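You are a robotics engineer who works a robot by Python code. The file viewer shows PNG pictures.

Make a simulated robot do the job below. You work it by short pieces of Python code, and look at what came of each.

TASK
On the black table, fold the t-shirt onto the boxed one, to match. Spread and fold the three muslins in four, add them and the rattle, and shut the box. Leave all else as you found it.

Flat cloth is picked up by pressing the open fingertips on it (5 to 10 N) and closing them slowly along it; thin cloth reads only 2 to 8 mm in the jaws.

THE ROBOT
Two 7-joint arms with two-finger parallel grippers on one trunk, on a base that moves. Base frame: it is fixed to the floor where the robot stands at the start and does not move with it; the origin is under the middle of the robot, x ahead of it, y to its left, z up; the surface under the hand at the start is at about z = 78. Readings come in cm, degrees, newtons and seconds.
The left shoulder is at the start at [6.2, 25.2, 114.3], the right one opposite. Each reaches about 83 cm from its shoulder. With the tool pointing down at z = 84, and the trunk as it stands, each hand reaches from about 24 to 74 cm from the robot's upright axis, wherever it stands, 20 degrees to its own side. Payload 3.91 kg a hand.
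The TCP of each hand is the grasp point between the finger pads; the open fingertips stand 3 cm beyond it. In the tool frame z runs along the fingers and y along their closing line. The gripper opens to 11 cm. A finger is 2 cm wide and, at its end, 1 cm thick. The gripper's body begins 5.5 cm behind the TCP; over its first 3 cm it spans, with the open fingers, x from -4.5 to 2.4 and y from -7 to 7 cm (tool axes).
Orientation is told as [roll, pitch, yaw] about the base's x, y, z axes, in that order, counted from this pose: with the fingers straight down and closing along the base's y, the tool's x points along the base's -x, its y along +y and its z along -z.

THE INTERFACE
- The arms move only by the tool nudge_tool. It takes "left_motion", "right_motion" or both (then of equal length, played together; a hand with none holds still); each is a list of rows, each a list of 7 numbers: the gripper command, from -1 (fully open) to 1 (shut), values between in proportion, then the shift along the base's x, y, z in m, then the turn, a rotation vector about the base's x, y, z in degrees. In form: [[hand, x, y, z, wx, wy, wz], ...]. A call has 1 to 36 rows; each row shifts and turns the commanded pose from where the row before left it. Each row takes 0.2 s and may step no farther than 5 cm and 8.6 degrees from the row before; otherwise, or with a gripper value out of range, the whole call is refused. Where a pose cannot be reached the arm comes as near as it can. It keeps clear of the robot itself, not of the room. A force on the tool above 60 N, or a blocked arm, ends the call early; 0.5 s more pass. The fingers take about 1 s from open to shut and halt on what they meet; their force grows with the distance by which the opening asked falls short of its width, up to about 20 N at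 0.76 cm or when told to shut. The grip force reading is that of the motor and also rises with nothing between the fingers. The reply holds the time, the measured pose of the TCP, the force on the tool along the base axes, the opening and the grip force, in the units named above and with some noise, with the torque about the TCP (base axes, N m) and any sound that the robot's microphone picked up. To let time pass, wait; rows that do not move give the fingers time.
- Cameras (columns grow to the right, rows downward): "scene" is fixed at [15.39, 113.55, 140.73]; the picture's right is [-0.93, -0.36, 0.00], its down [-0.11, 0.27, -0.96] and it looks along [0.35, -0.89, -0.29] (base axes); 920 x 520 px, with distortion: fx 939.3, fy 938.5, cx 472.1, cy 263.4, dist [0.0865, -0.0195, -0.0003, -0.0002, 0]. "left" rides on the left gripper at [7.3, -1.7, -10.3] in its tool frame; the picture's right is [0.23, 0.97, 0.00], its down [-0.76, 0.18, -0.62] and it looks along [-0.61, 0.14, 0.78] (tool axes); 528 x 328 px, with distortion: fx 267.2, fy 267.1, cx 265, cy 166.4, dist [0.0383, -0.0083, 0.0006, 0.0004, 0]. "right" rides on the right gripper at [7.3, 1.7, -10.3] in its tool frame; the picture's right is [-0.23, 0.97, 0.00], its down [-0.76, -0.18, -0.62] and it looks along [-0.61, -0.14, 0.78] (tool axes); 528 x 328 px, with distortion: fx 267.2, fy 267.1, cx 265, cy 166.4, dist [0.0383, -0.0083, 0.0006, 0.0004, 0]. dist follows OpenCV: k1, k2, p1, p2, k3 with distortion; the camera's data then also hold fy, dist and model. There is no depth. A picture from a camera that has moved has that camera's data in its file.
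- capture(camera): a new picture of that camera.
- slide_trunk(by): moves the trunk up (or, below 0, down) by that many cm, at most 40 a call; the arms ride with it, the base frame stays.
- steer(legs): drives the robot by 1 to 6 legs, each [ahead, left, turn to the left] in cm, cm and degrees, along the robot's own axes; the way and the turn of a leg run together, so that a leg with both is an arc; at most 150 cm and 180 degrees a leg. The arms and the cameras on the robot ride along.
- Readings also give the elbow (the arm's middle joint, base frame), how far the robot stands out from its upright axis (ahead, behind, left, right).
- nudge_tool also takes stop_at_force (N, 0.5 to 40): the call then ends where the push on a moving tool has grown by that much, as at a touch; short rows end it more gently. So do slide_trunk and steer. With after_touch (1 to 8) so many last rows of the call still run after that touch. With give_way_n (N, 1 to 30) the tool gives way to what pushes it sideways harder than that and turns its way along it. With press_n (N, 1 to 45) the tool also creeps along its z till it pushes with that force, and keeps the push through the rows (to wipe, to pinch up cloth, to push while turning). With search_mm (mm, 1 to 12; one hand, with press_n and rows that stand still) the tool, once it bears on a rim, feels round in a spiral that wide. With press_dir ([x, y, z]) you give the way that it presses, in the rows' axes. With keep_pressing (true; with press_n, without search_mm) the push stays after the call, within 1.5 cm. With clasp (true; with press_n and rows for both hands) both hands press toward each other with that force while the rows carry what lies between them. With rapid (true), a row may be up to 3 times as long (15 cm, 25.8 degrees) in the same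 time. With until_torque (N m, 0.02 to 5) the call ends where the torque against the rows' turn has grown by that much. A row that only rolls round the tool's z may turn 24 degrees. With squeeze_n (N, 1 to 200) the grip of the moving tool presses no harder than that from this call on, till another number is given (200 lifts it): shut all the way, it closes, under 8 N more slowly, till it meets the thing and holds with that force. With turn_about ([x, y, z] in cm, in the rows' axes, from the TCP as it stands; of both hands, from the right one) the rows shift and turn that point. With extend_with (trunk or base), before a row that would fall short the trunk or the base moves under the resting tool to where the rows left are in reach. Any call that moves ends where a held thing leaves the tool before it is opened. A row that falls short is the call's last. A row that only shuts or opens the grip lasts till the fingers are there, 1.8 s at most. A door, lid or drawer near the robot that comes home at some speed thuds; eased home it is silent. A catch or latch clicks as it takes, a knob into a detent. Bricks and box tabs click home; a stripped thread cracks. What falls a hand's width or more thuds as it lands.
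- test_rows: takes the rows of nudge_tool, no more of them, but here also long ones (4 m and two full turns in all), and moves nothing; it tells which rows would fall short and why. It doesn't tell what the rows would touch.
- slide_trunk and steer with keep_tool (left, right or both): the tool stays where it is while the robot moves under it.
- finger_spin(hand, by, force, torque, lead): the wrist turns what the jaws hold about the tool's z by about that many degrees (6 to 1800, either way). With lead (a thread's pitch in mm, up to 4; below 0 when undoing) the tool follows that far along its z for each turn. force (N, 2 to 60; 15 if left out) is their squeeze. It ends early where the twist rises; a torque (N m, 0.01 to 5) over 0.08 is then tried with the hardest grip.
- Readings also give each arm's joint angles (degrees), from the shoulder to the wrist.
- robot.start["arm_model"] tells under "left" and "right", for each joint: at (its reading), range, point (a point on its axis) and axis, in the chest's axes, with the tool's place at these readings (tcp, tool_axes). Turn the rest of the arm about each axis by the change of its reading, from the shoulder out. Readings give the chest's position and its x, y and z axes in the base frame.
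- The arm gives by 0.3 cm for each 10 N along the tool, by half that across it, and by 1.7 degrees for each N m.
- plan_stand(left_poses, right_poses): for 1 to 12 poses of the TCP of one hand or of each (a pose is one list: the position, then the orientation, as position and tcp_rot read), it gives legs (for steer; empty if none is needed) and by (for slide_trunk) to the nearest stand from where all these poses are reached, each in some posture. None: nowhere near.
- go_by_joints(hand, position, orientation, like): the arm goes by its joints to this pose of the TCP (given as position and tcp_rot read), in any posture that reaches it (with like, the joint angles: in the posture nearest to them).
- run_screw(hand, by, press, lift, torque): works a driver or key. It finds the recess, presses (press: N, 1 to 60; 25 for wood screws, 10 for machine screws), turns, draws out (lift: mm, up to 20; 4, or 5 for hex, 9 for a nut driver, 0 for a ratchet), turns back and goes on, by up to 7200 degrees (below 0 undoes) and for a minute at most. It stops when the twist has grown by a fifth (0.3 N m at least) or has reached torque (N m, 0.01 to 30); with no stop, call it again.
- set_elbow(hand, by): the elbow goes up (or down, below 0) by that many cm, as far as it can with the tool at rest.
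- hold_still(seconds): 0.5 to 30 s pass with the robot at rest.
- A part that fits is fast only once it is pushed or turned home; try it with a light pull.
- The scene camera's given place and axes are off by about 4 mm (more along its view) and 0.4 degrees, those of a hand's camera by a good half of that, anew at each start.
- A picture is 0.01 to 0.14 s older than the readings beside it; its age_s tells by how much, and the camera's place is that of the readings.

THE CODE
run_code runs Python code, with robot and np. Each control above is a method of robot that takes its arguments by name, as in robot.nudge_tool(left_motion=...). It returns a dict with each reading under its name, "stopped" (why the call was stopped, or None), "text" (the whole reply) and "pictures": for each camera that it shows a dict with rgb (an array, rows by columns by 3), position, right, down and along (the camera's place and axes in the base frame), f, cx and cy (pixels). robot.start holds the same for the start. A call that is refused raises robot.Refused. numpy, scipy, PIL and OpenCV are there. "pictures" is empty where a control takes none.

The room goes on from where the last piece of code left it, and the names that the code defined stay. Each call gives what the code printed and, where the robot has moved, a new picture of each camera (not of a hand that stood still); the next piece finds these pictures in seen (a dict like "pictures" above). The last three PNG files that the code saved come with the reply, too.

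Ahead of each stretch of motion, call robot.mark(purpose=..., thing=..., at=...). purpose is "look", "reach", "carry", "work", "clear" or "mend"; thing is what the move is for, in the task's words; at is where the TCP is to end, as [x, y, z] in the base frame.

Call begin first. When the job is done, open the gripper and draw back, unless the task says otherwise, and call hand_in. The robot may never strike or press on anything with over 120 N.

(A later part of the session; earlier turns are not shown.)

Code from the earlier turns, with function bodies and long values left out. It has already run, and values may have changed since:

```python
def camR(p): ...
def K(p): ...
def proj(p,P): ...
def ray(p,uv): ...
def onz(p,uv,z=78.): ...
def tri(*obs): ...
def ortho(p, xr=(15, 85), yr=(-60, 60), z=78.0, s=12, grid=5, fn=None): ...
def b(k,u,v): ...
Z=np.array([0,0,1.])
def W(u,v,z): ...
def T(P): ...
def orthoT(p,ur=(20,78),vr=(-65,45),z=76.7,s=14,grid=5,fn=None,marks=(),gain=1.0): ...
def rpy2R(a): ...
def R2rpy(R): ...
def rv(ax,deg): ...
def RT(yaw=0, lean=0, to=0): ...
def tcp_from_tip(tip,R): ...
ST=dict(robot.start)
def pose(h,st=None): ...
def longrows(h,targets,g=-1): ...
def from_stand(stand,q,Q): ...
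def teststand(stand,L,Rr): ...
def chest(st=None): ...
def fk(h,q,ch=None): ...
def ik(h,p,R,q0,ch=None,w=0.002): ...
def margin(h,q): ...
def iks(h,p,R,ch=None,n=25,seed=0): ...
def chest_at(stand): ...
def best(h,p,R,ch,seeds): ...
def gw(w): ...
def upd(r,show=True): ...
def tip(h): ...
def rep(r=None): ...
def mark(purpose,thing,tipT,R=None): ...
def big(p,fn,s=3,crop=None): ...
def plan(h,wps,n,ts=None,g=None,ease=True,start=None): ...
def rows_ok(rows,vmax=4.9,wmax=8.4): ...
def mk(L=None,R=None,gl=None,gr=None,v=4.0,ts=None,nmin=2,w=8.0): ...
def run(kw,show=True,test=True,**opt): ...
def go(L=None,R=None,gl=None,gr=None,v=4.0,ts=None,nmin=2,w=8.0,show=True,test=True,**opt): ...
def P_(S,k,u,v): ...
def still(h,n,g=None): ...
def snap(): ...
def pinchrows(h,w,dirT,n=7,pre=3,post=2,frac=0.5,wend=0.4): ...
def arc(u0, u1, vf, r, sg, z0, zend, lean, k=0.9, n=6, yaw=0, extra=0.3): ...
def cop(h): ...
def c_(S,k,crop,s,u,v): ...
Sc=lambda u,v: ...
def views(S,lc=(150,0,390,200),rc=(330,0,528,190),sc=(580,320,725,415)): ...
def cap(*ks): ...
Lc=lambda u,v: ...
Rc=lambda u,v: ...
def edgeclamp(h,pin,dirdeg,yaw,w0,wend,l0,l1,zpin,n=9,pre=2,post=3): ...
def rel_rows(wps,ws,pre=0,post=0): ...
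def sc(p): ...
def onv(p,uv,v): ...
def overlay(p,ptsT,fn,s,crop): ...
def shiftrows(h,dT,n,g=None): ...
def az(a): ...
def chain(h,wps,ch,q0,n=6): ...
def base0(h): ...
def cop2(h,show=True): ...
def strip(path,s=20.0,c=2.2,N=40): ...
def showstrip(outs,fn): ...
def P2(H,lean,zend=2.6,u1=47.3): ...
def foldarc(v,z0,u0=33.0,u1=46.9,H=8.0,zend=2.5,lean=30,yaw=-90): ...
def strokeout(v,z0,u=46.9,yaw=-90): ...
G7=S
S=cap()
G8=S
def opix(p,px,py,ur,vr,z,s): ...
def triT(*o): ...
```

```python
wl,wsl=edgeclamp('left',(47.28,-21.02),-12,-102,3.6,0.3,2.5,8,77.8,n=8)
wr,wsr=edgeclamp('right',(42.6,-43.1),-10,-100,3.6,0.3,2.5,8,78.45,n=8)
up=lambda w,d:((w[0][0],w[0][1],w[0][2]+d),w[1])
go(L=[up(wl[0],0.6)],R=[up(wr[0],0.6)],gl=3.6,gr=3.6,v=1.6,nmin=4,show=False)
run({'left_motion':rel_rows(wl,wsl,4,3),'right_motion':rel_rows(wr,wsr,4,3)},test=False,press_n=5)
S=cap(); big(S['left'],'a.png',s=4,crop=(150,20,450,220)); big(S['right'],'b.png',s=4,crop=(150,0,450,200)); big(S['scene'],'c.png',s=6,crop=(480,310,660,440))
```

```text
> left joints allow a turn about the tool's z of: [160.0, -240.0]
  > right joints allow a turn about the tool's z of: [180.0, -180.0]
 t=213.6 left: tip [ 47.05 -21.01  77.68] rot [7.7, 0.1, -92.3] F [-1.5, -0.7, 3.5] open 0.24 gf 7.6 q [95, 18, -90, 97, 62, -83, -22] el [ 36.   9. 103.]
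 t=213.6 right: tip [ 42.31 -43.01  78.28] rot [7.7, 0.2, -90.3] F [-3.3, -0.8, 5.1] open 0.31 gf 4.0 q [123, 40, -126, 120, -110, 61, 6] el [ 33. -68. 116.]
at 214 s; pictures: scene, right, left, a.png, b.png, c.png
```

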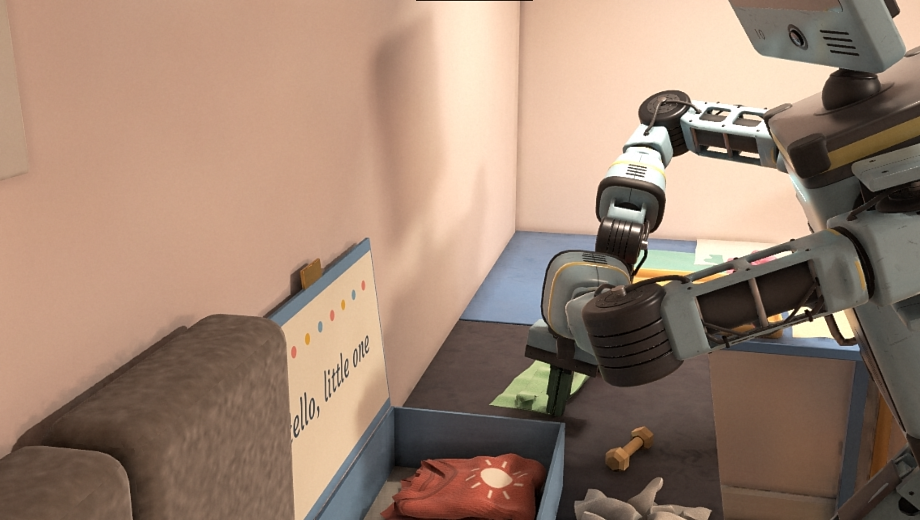

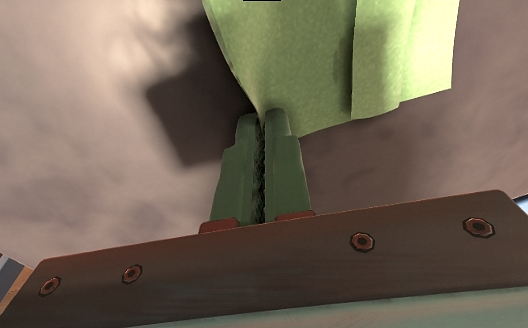

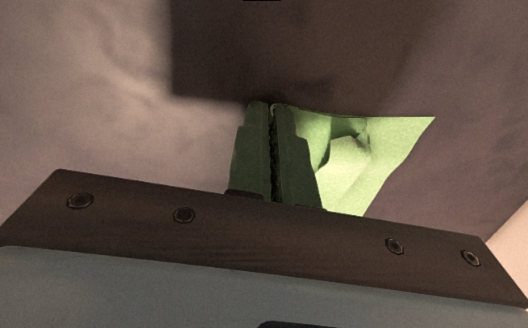

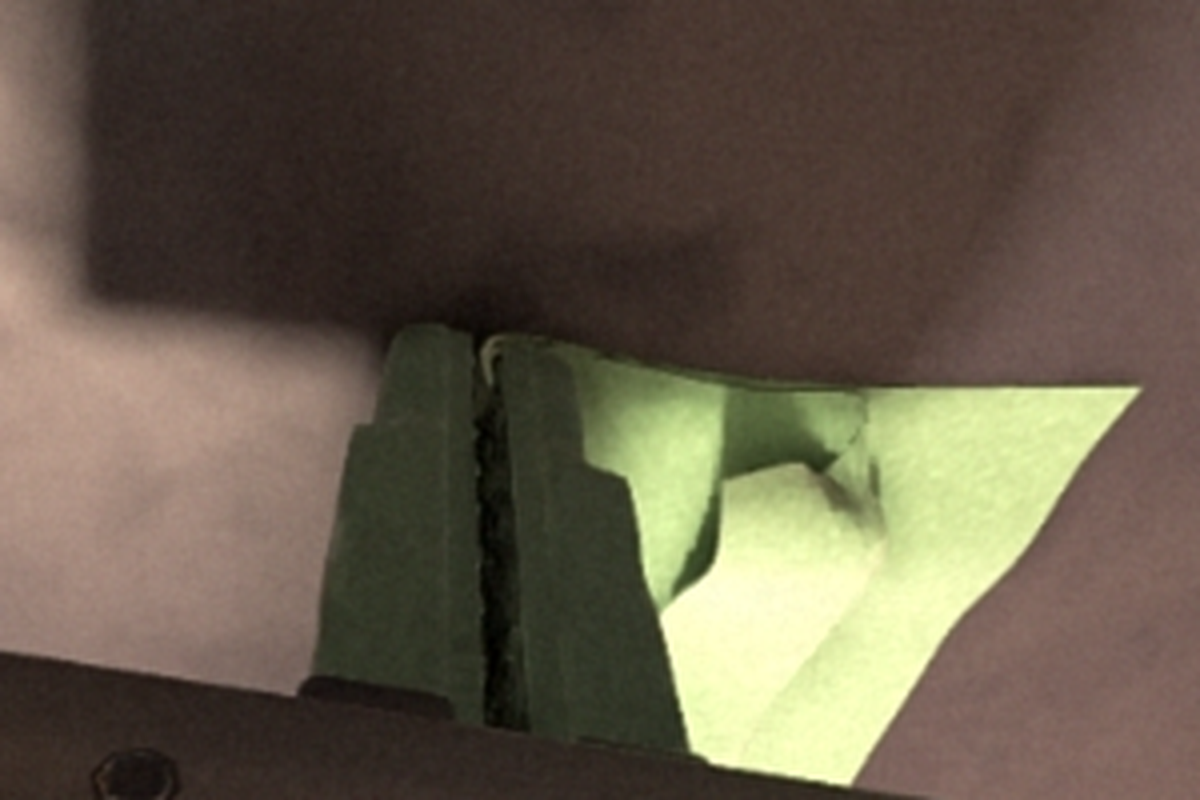

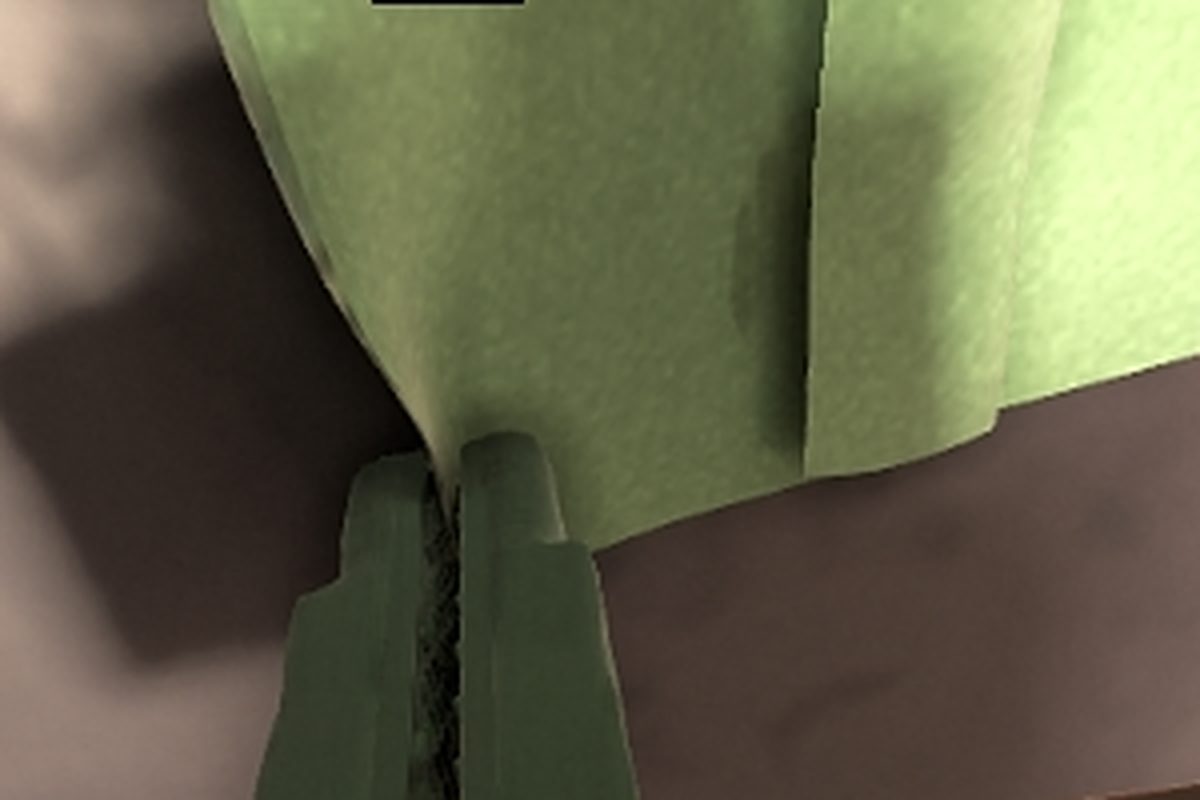

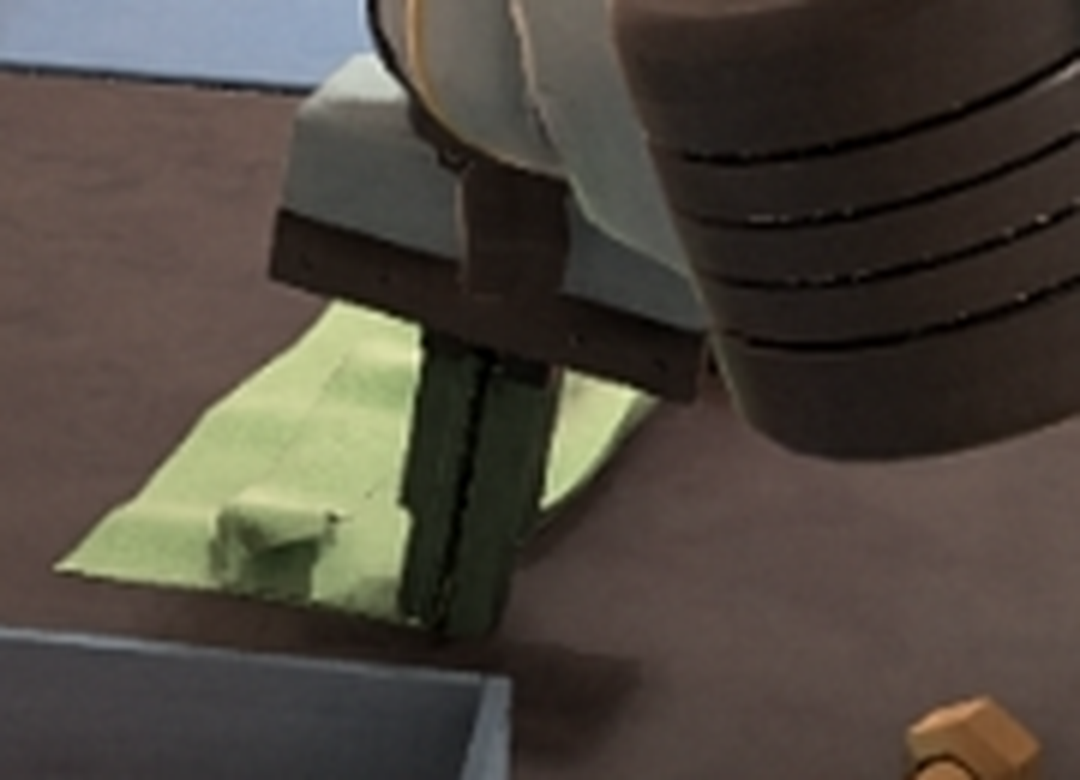

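```python
mark('mend','green muslin',(47,-21,91.5),RT(-90))
go(L=[((47.2,-21.0,79),RT(-101,5,-12)),((47,-21.0,91.5),RT(-90))],R=[((42.8,-43.1,79.6),RT(-99,5,-10)),((47,-43.5,92.1),RT(-90))],ts=[0.25,1],v=3.2)
S=cap(); big(S['left'],'a.png',s=4,crop=(150,0,450,220)); big(S['right'],'b.png',s=4,crop=(150,0,450,200)); big(S['scene'],'c.png',s=6,crop=(470,280,650,440))
```

```text
> left joints allow a turn about the tool's z of: [160.0, -190.0]
  > right joints allow a turn about the tool's z of: [210.0, -140.0]
 t=216.1 left: tip [ 47.18 -21.05  91.29] rot [0.3, 0.1, -80.1] F [-0.2, 0.0, -0.2] open 0.24 gf 6.9 q [106, 16, -79, 96, 81, -99, -12] el [ 38.   8. 109.]
 t=216.1 right: tip [ 47.17 -43.52  91.86] rot [0.2, 0.0, -80.0] F [-0.3, -0.1, -0.6] open 0.24 gf 3.1 q [136, 41, -116, 110, -80, 73, -26] el [ 31. -69. 122.]
at 216 s; pictures: scene, right, left, a.png, b.png, c.png
```

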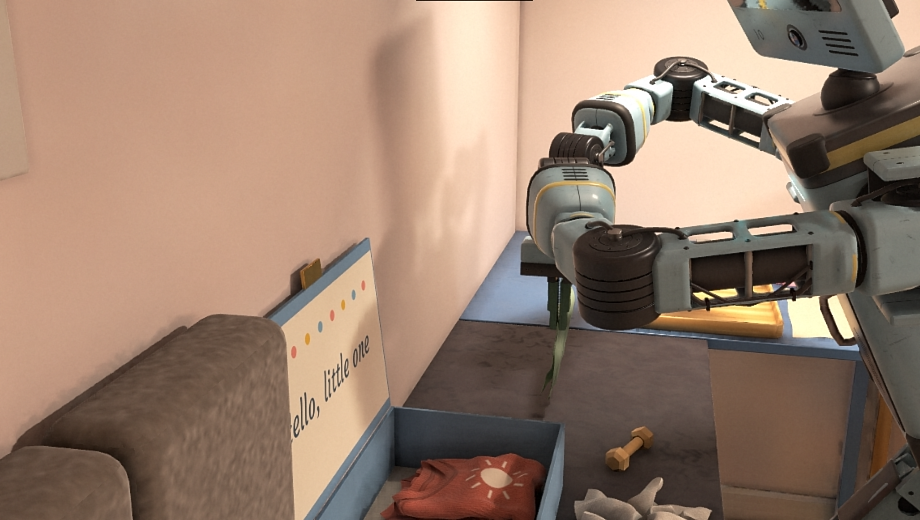

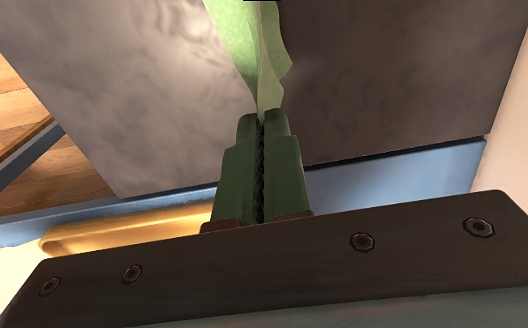

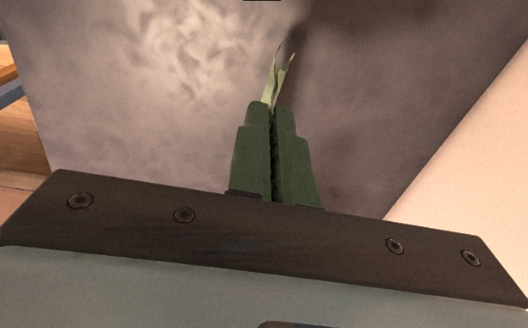

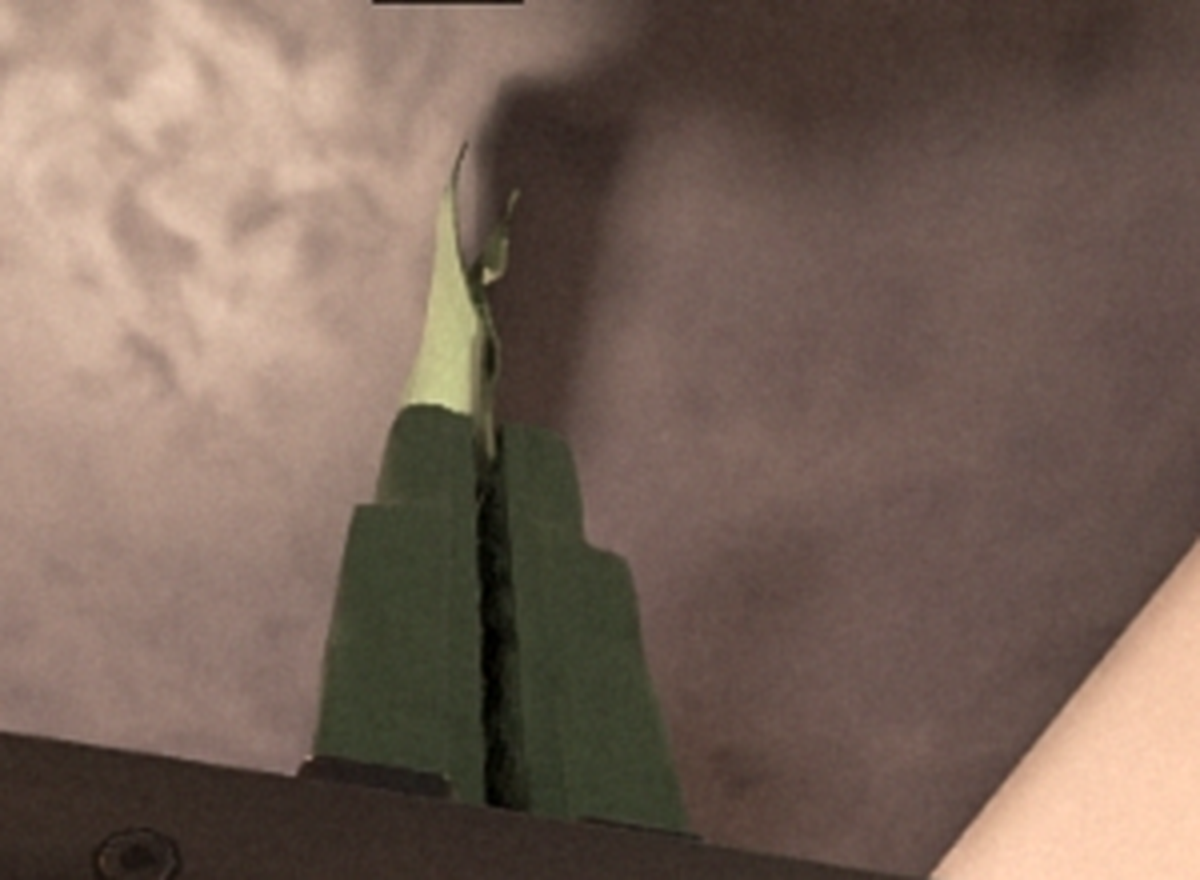

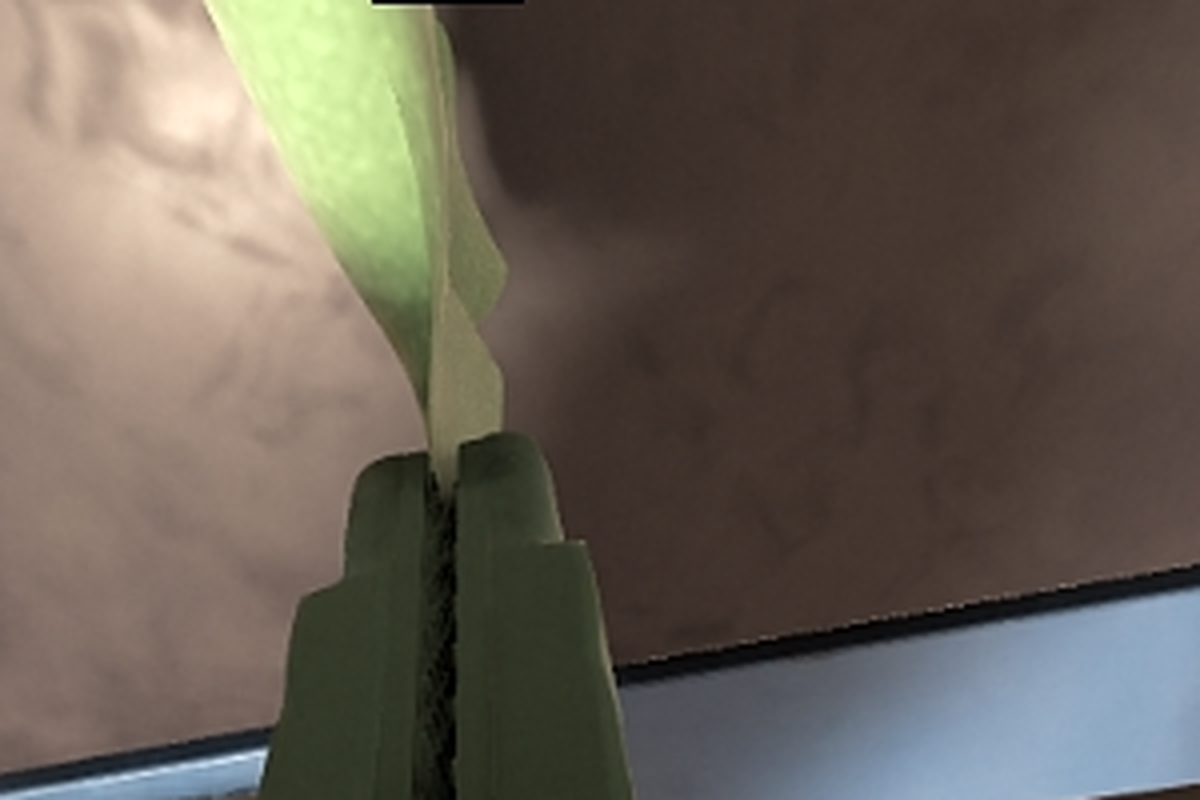

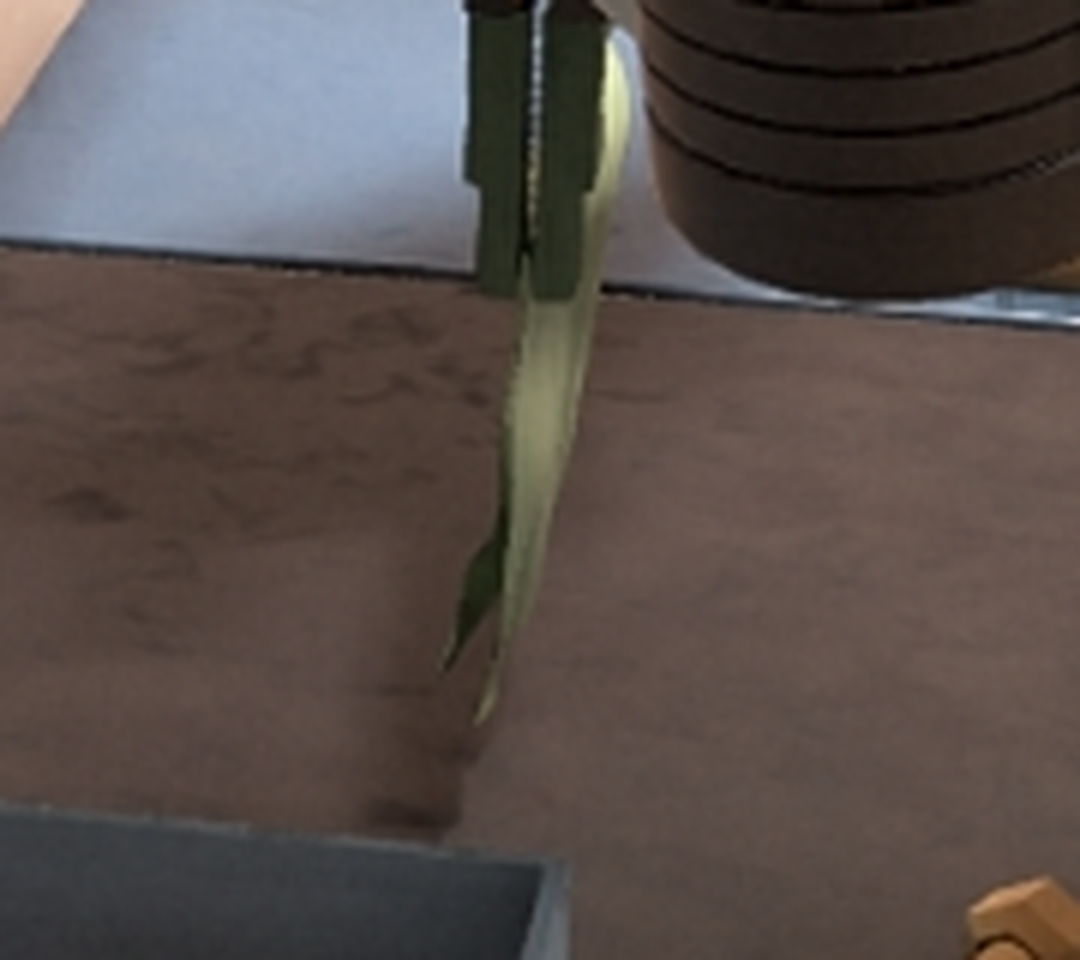

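```python
def cur_stand():
    x,y,h=ST['robot x, y, heading']; t=T(np.array([x,y,0.])); return (t[0],t[1],h)
def tostand(stand,p,R):
    "pose (tip in table axes, R) as seen from a hypothetical stand, mapped on the present stand"
    c=cur_stand(); Rz=rv(Z,c[2]-stand[2])
    return tuple(T(Rz@(W(*p)-W(stand[0],stand[1],0))+W(c[0],c[1],0))),Rz@R
def tst(L,Rr):
    kw={}
    if L: kw['left_motion']=longrows('left',[(tcp_from_tip(W(*p),R),R) for p,R in L])
    if Rr: kw['right_motion']=longrows('right',[(tcp_from_tip(W(*p),R),R) for p,R in Rr])
    return robot.test_rows(**kw)['text']
def pair(c,ang,d=9.0,lL=9,lR=9,fw=0):
    "two hands on a ridge: centre c, ang = azimuth from the right hand to the left hand; cameras outward; fw: fingers lean toward ang-90"
    e=az(ang); c=np.array(c,float); ax=W(*e)
    RL=RT(ang-180,lL,ang+180); RR=RT(ang,lR,ang)
    Q=rv(ax,-fw)
    return (tuple(c+e*d/2),Q@RL),(tuple(c-e*d/2+[0,0,0.6]),Q@RR)
print(cur_stand())
for p in pair((42,-30,78),180): print(p[0],T(p[1][:,2]).round(2),T(p[1][:,0]).round(2))
for p in pair((55,25,90),90,fw=10): print(p[0],T(p[1][:,2]).round(2),T(p[1][:,0]).round(2))
seq=[pair((42,-30,88),180),pair((42,-30,78),180),pair((42,-30,93),180),pair((43,-25,99),135),pair((45,-15,101),90)]
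print(tst([((38,-20,90),RT(-45))]+[s[0] for s in seq],[((48,-42,90),RT(-135))]+[s[1] for s in seq]))
```

```text
(np.float64(-0.7607884212619339), np.float64(-23.60652666060964), 10.1)
(np.float64(37.5), np.float64(-30.0), np.float64(78.0)) [ 0.16 -0.   -0.99] [-0.99  0.   -0.16]
(np.float64(46.5), np.float64(-30.0), np.float64(78.6)) [-0.16  0.   -0.99] [ 0.99  0.   -0.16]
(np.float64(55.0), np.float64(29.5), np.float64(90.0)) [ 0.17 -0.16 -0.97] [ 0.03  0.99 -0.15]
(np.float64(55.0), np.float64(20.5), np.float64(90.6)) [ 0.17  0.16 -0.97] [ 0.03 -0.99 -0.15]
every row is in reach
at 217 s; pictures: scene
```

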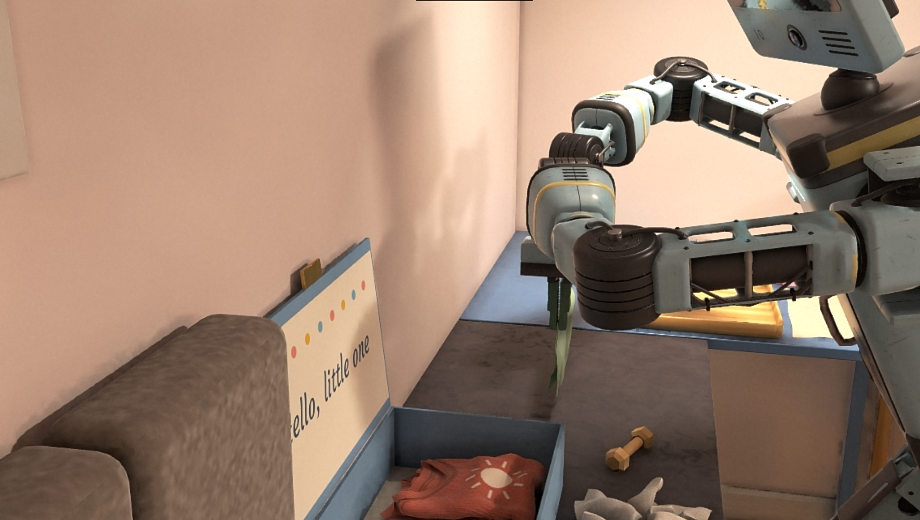

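```python
pre=lambda seq:([((38,-20,90),RT(-45))]+[s[0] for s in seq],[((48,-42,90),RT(-135))]+[s[1] for s in seq])
for d,l in [(9,9),(9,6),(9,3),(10,3),(9,0)]:
    print(d,l,tst(*pre([pair((42,-30,88),180,d,l,l),pair((42,-30,78),180,d,l,l)]))[:230])
base=[pair((42,-30,88),180),pair((42,-30,93),180),pair((43,-25,99),135),pair((45,-15,101),90)]
for stand in [(-1,3,18),(-2,6,10),(-2,0,22)]:
    box=[pair((55,25.3,101),90,9,2,16,5),pair((58,25.3,90),90,9,2,16,8),pair((52,25.3,84),90,9,2,16,8),pair((48,25.3,80.5),90,9,2,16,8)]
    sq=base+[(tostand(stand,*a),tostand(stand,*b)) for a,b in box]
    print(stand,tst(*pre(sq))[:400])
S=cap('scene'); big(S['scene'],'a.png',s=3,crop=(0,240,420,520))
```

```text
9 9 every row is in reach
9 6 every row is in reach
9 3 every row is in reach
10 3 every row is in reach
9 0 every row is in reach
(-1, 3, 18) every row is in reach
(-2, 6, 10) every row is in reach
(-2, 0, 22) every row is in reach
at 217 s; pictures: scene, a.png
```

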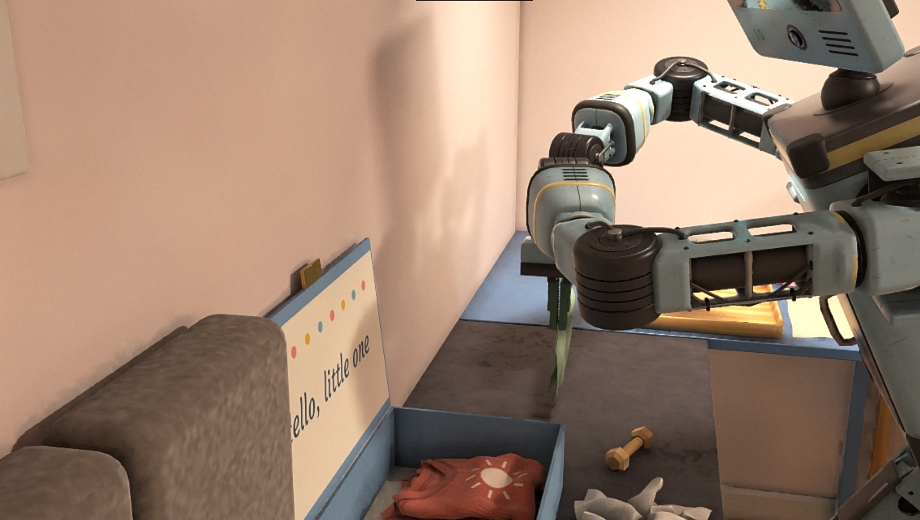

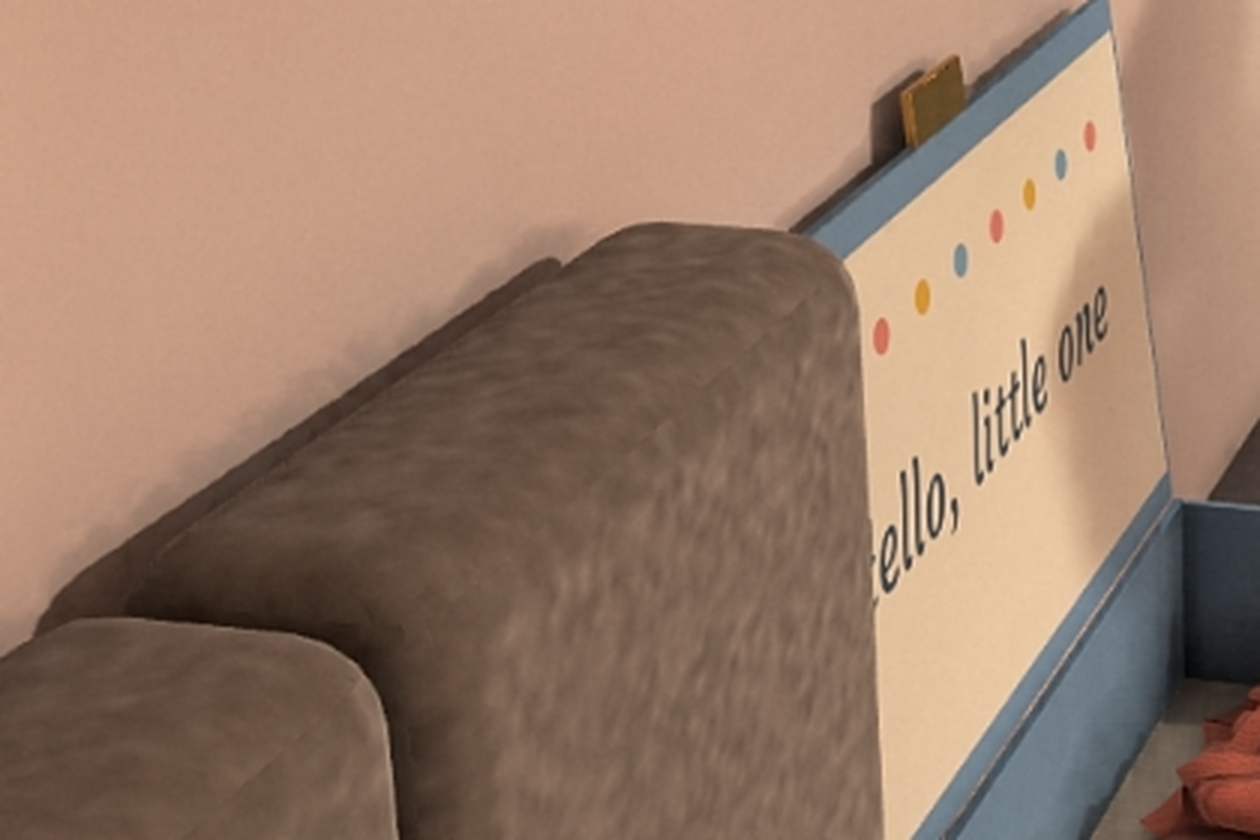

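```python
p=sc(S['scene']); print(T(p['position']))
def onu(p,uv,u):
    d=T(ray(p,uv)); o=T(p['position']); return o+d*(u-o[0])/d[0]
def onv_(p,uv,v):
    d=T(ray(p,uv)); o=T(p['position']); return o+d*(v-o[1])/d[1]
px=lambda a,b:((a+.5)/3-.5,240+(b+.5)/3-.5)
for u in (70,68,66): print('back frame corner',u,onu(p,px(560,260),u).round(1),' cushion back corner',onu(p,px(620,228),u).round(1))
for v in (40,42,45,48,52): print(v,'front top',onv_(p,px(845,262),v).round(1),'front low',onv_(p,px(884,838),v).round(1),'back',onv_(p,px(620,228),v).round(1))
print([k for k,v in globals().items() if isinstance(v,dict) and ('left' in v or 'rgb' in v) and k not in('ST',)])
print(tst(*pre([pair((42,-30,88),180,3,0,0),pair((42,-30,78),180,3,0,0)]))[:300])
```

```text
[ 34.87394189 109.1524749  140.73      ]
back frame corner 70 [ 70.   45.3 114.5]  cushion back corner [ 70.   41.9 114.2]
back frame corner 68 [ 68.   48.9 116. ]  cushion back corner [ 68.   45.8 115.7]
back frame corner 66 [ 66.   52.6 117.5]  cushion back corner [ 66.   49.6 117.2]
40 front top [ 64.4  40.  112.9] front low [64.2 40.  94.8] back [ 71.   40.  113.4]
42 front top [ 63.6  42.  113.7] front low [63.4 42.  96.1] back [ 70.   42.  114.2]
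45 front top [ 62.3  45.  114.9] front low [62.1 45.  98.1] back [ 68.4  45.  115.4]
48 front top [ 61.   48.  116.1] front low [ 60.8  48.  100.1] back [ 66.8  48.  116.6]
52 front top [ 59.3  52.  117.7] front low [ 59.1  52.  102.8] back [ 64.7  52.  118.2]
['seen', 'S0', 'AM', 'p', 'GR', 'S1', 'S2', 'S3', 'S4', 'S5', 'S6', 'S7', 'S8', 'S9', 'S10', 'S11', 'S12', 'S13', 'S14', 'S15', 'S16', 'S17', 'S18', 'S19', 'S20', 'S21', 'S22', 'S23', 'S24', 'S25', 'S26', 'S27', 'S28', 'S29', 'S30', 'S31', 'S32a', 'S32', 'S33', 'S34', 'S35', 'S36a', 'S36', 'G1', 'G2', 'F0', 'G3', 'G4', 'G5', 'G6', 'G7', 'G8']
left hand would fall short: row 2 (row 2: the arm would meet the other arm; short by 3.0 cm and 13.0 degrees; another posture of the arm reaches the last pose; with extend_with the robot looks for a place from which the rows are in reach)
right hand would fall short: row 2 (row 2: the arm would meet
at 217 s; pictures: scene
```

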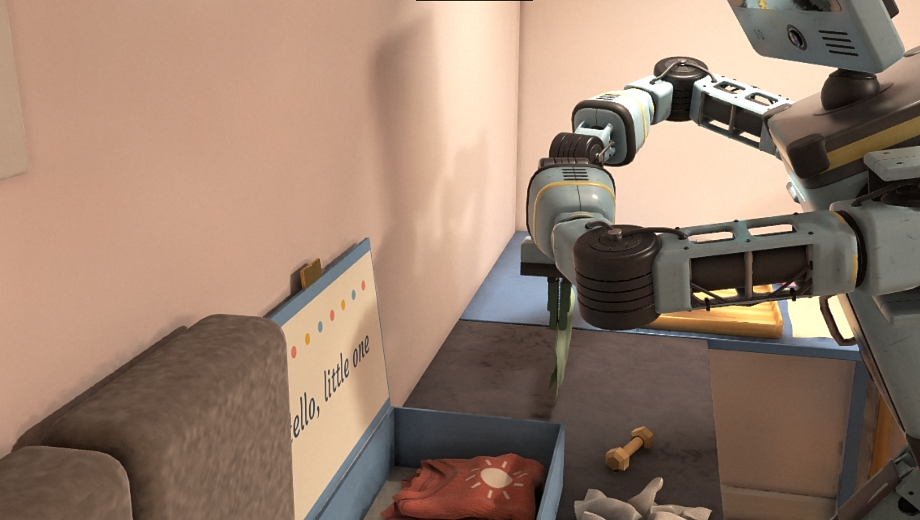

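```python
def laypath(v,z0,u0=47.1,s=11.0,lean=15,yaw=-90):
    return [((u0-1.6,v,z0+s+0.2),RT(yaw,2,0)),((u0-6.6,v,z0+5.6),RT(yaw,9,0)),((u0-10.6,v,z0+2.0),RT(yaw,lean,0)),((u0-12.3,v,z0+0.9),RT(yaw,lean,0))]
mark('work','green muslin',(34.8,-21.05,78.5),RT(-90,15,0))
go(L=laypath(-21.05,77.6),R=laypath(-43.5,78.2),v=1.9,show=False)
S=cap(); G9=S
mark('clear','green muslin',(34.5,-21.05,85),RT(-90))
def relpath(v,z0,u=34.8,yaw=-90): return [((u-0.8,v,z0+1.1),RT(yaw,12,0)),((u-0.8,v,z0+4),RT(yaw,6,0))]
seq=pair((41,-32.2,86),180,9,6,6)
L=relpath(-21.05,77.6)+[((35,-23,86),RT(-30)),seq[0]]
R=relpath(-43.5,78.2)+[((42,-42.5,87),RT(-150)),seq[1]]
go(L=L,R=R,ts=[0.14,0.26,0.68,1],gl=[(0,0),(0.13,2.8),(0.4,2.8),(0.6,4),(1,4)],gr=[(0,0),(0.13,2.8),(0.4,2.8),(0.6,4),(1,4)],v=3.5,w=8.3)
S=cap(); G10=S
orthoT(S['left'],ur=(30,54),vr=(-50,-14),z=77.8,s=32,grid=1,fn='a.png')
orthoT(S['right'],ur=(30,54),vr=(-50,-14),z=78.4,s=32,grid=1,fn='b.png')
big(S['scene'],'c.png',s=6,crop=(520,310,700,440))
```

```text
> left joints allow a turn about the tool's z of: [270.0, -80.0]
  > right joints allow a turn about the tool's z of: [100.0, -240.0]
 t=224.3 left: tip [ 36.57 -32.22  86.01] rot [0.5, -6.0, 9.9] F [-0.2, -0.3, 0.1] open 4.0 gf 0.0 q [99, -1, -86, 102, 68, -99, 100] el [ 37.  -2. 105.]
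 t=224.3 right: tip [ 45.52 -32.17  86.57] rot [0.1, -6.4, -170.0] F [-0.4, -0.1, -0.5] open 4.0 gf 0.2 q [123, 24, -109, 99, -80, 75, 72] el [ 37. -60. 117.]
at 224 s; pictures: scene, right, left, a.png, b.png, c.png
```

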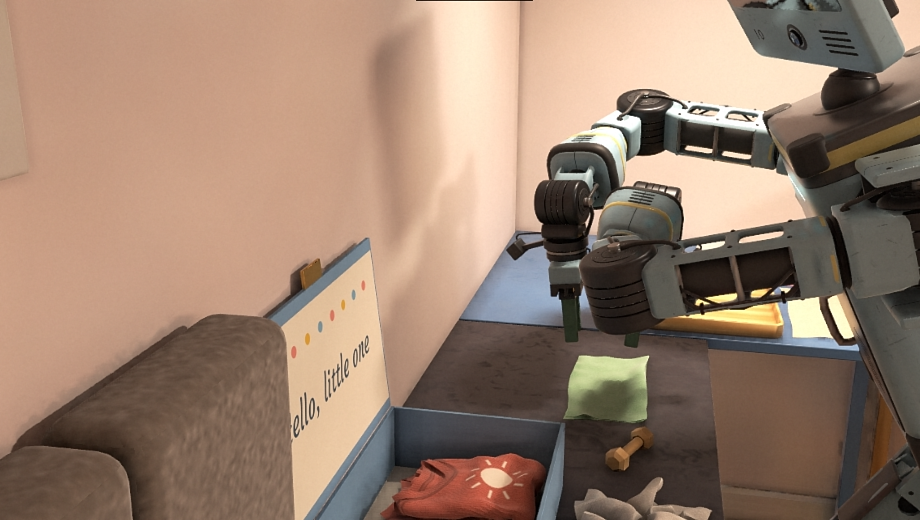

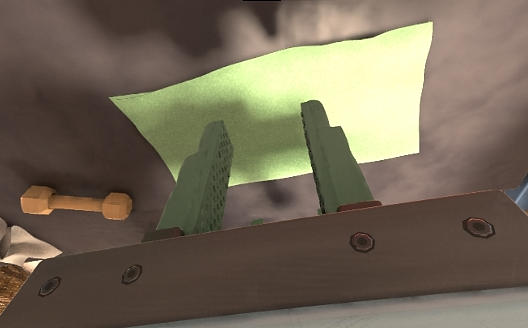

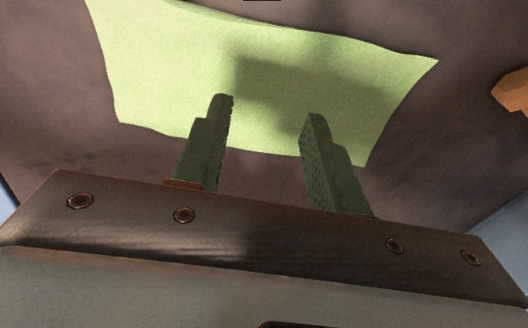

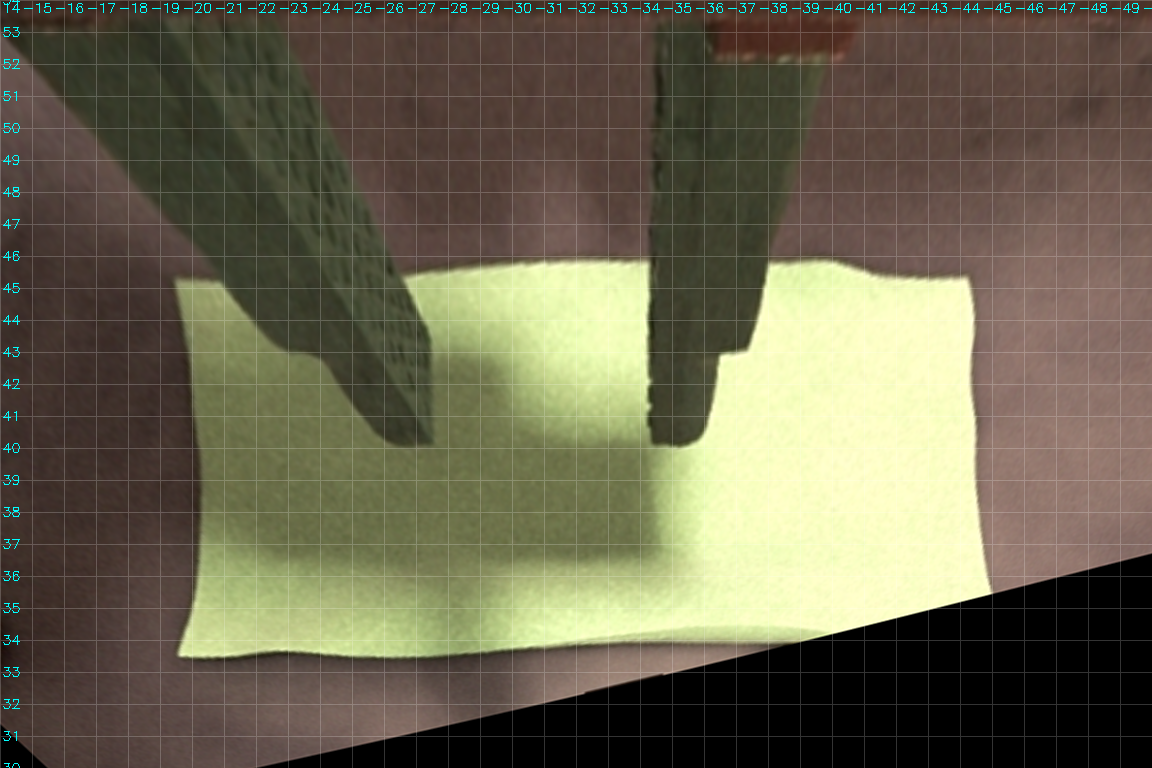

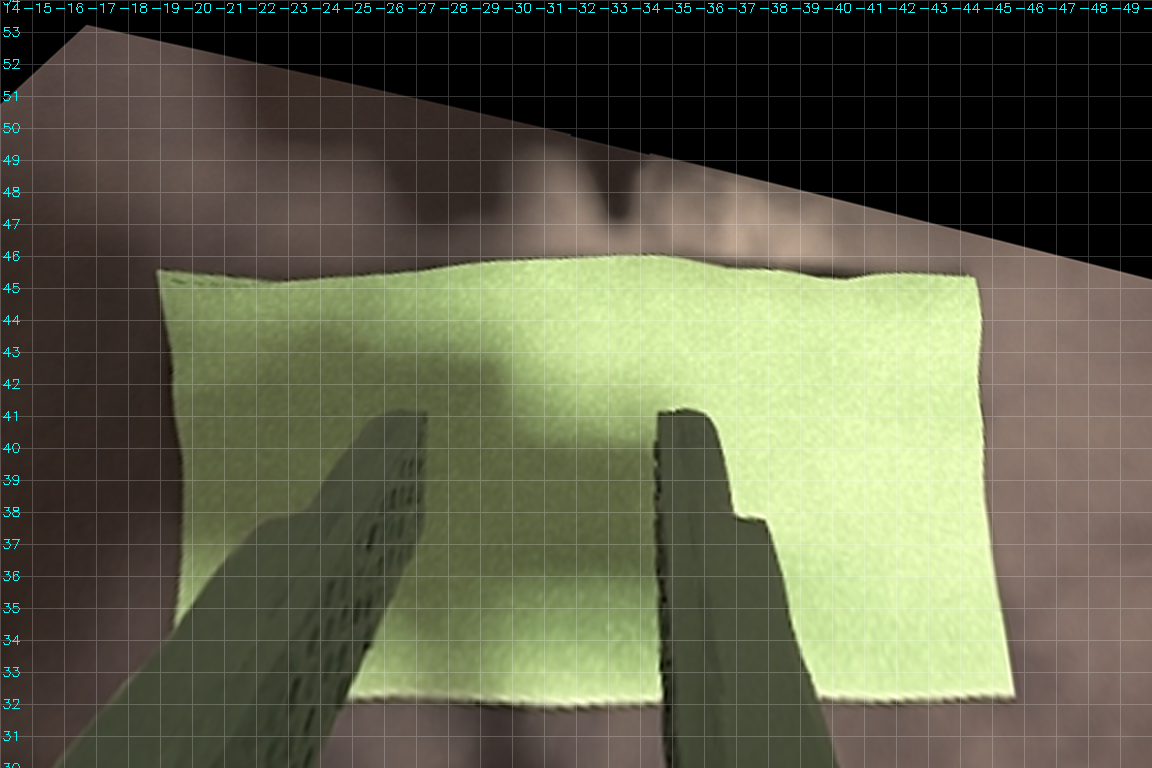

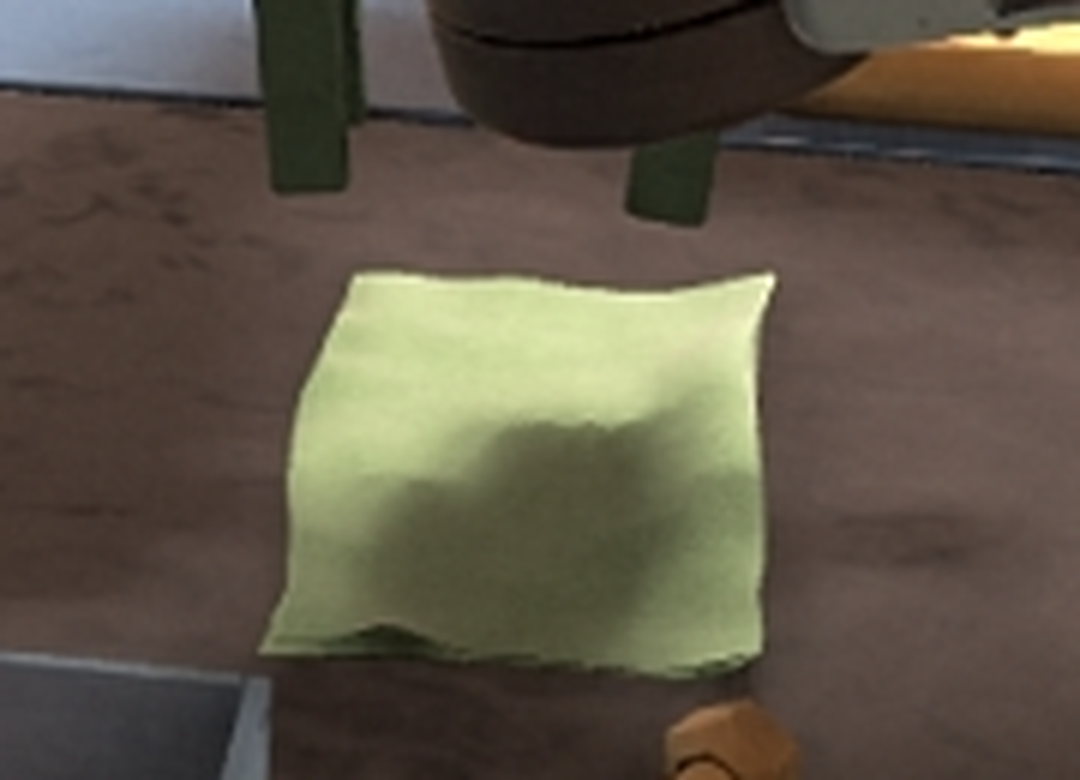

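```python
def pinch2(w=4.0,n=9,F=8,hands=('left','right'),tol=1.4):
    for h in hands: base0(h)
    run({h+'_motion':still(h,6) for h in hands},show=False,test=False,press_n=F,keep_pressing=True)
    cs=[cop2(h) for h in hands]
    if max(abs(c) for c in cs)<tol:
        run({h+'_motion':pinchrows(h,w,az(0),n=n,pre=0,frac=0.0) for h in hands},test=False,press_n=F)
        return True
a,b=pair((39.8,-32.12,78.7),180,9,5,5)
mark('reach','green muslin',(35.3,-32.1,77.8),a[1])
go(L=[a],R=[b],v=2.2,nmin=5,show=False)
pinch2()
S=cap(); big(S['left'],'a.png',s=3); big(S['right'],'b.png',s=3); big(S['scene'],'c.png',s=6,crop=(520,310,700,440))
```

```text
left CoP along tool y (az 90) 1.29 tool x 0.31 F [0.3 0.7 6.3] tip [ 35.32 -32.1   77.85]
right CoP along tool y (az -90) -0.53 tool x 0.63 F [ 0.3 -2.1  9.9] tip [ 44.21 -32.15  78.38]
  > left joints allow a turn about the tool's z of: [170.0, -100.0]
  > right joints allow a turn about the tool's z of: [90.0, -180.0]
 t=236.3 left: tip [ 35.37 -32.13  77.86] rot [-0.4, -5.3, 10.3] F [-0.1, 1.2, 9.3] open 0.36 gf 19.6 q [92, 0, -93, 99, 60, -92, 99] el [ 36.  -1. 100.]
 t=236.3 right: tip [ 44.19 -32.07  78.37] rot [-0.2, -4.2, -169.9] F [-0.4, 0.3, 8.0] open 0.44 gf 2.4 q [116, 22, -115, 100, -90, 66, 76] el [ 37. -59. 113.]
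at 236 s; pictures: scene, right, left, a.png, b.png, c.png
```

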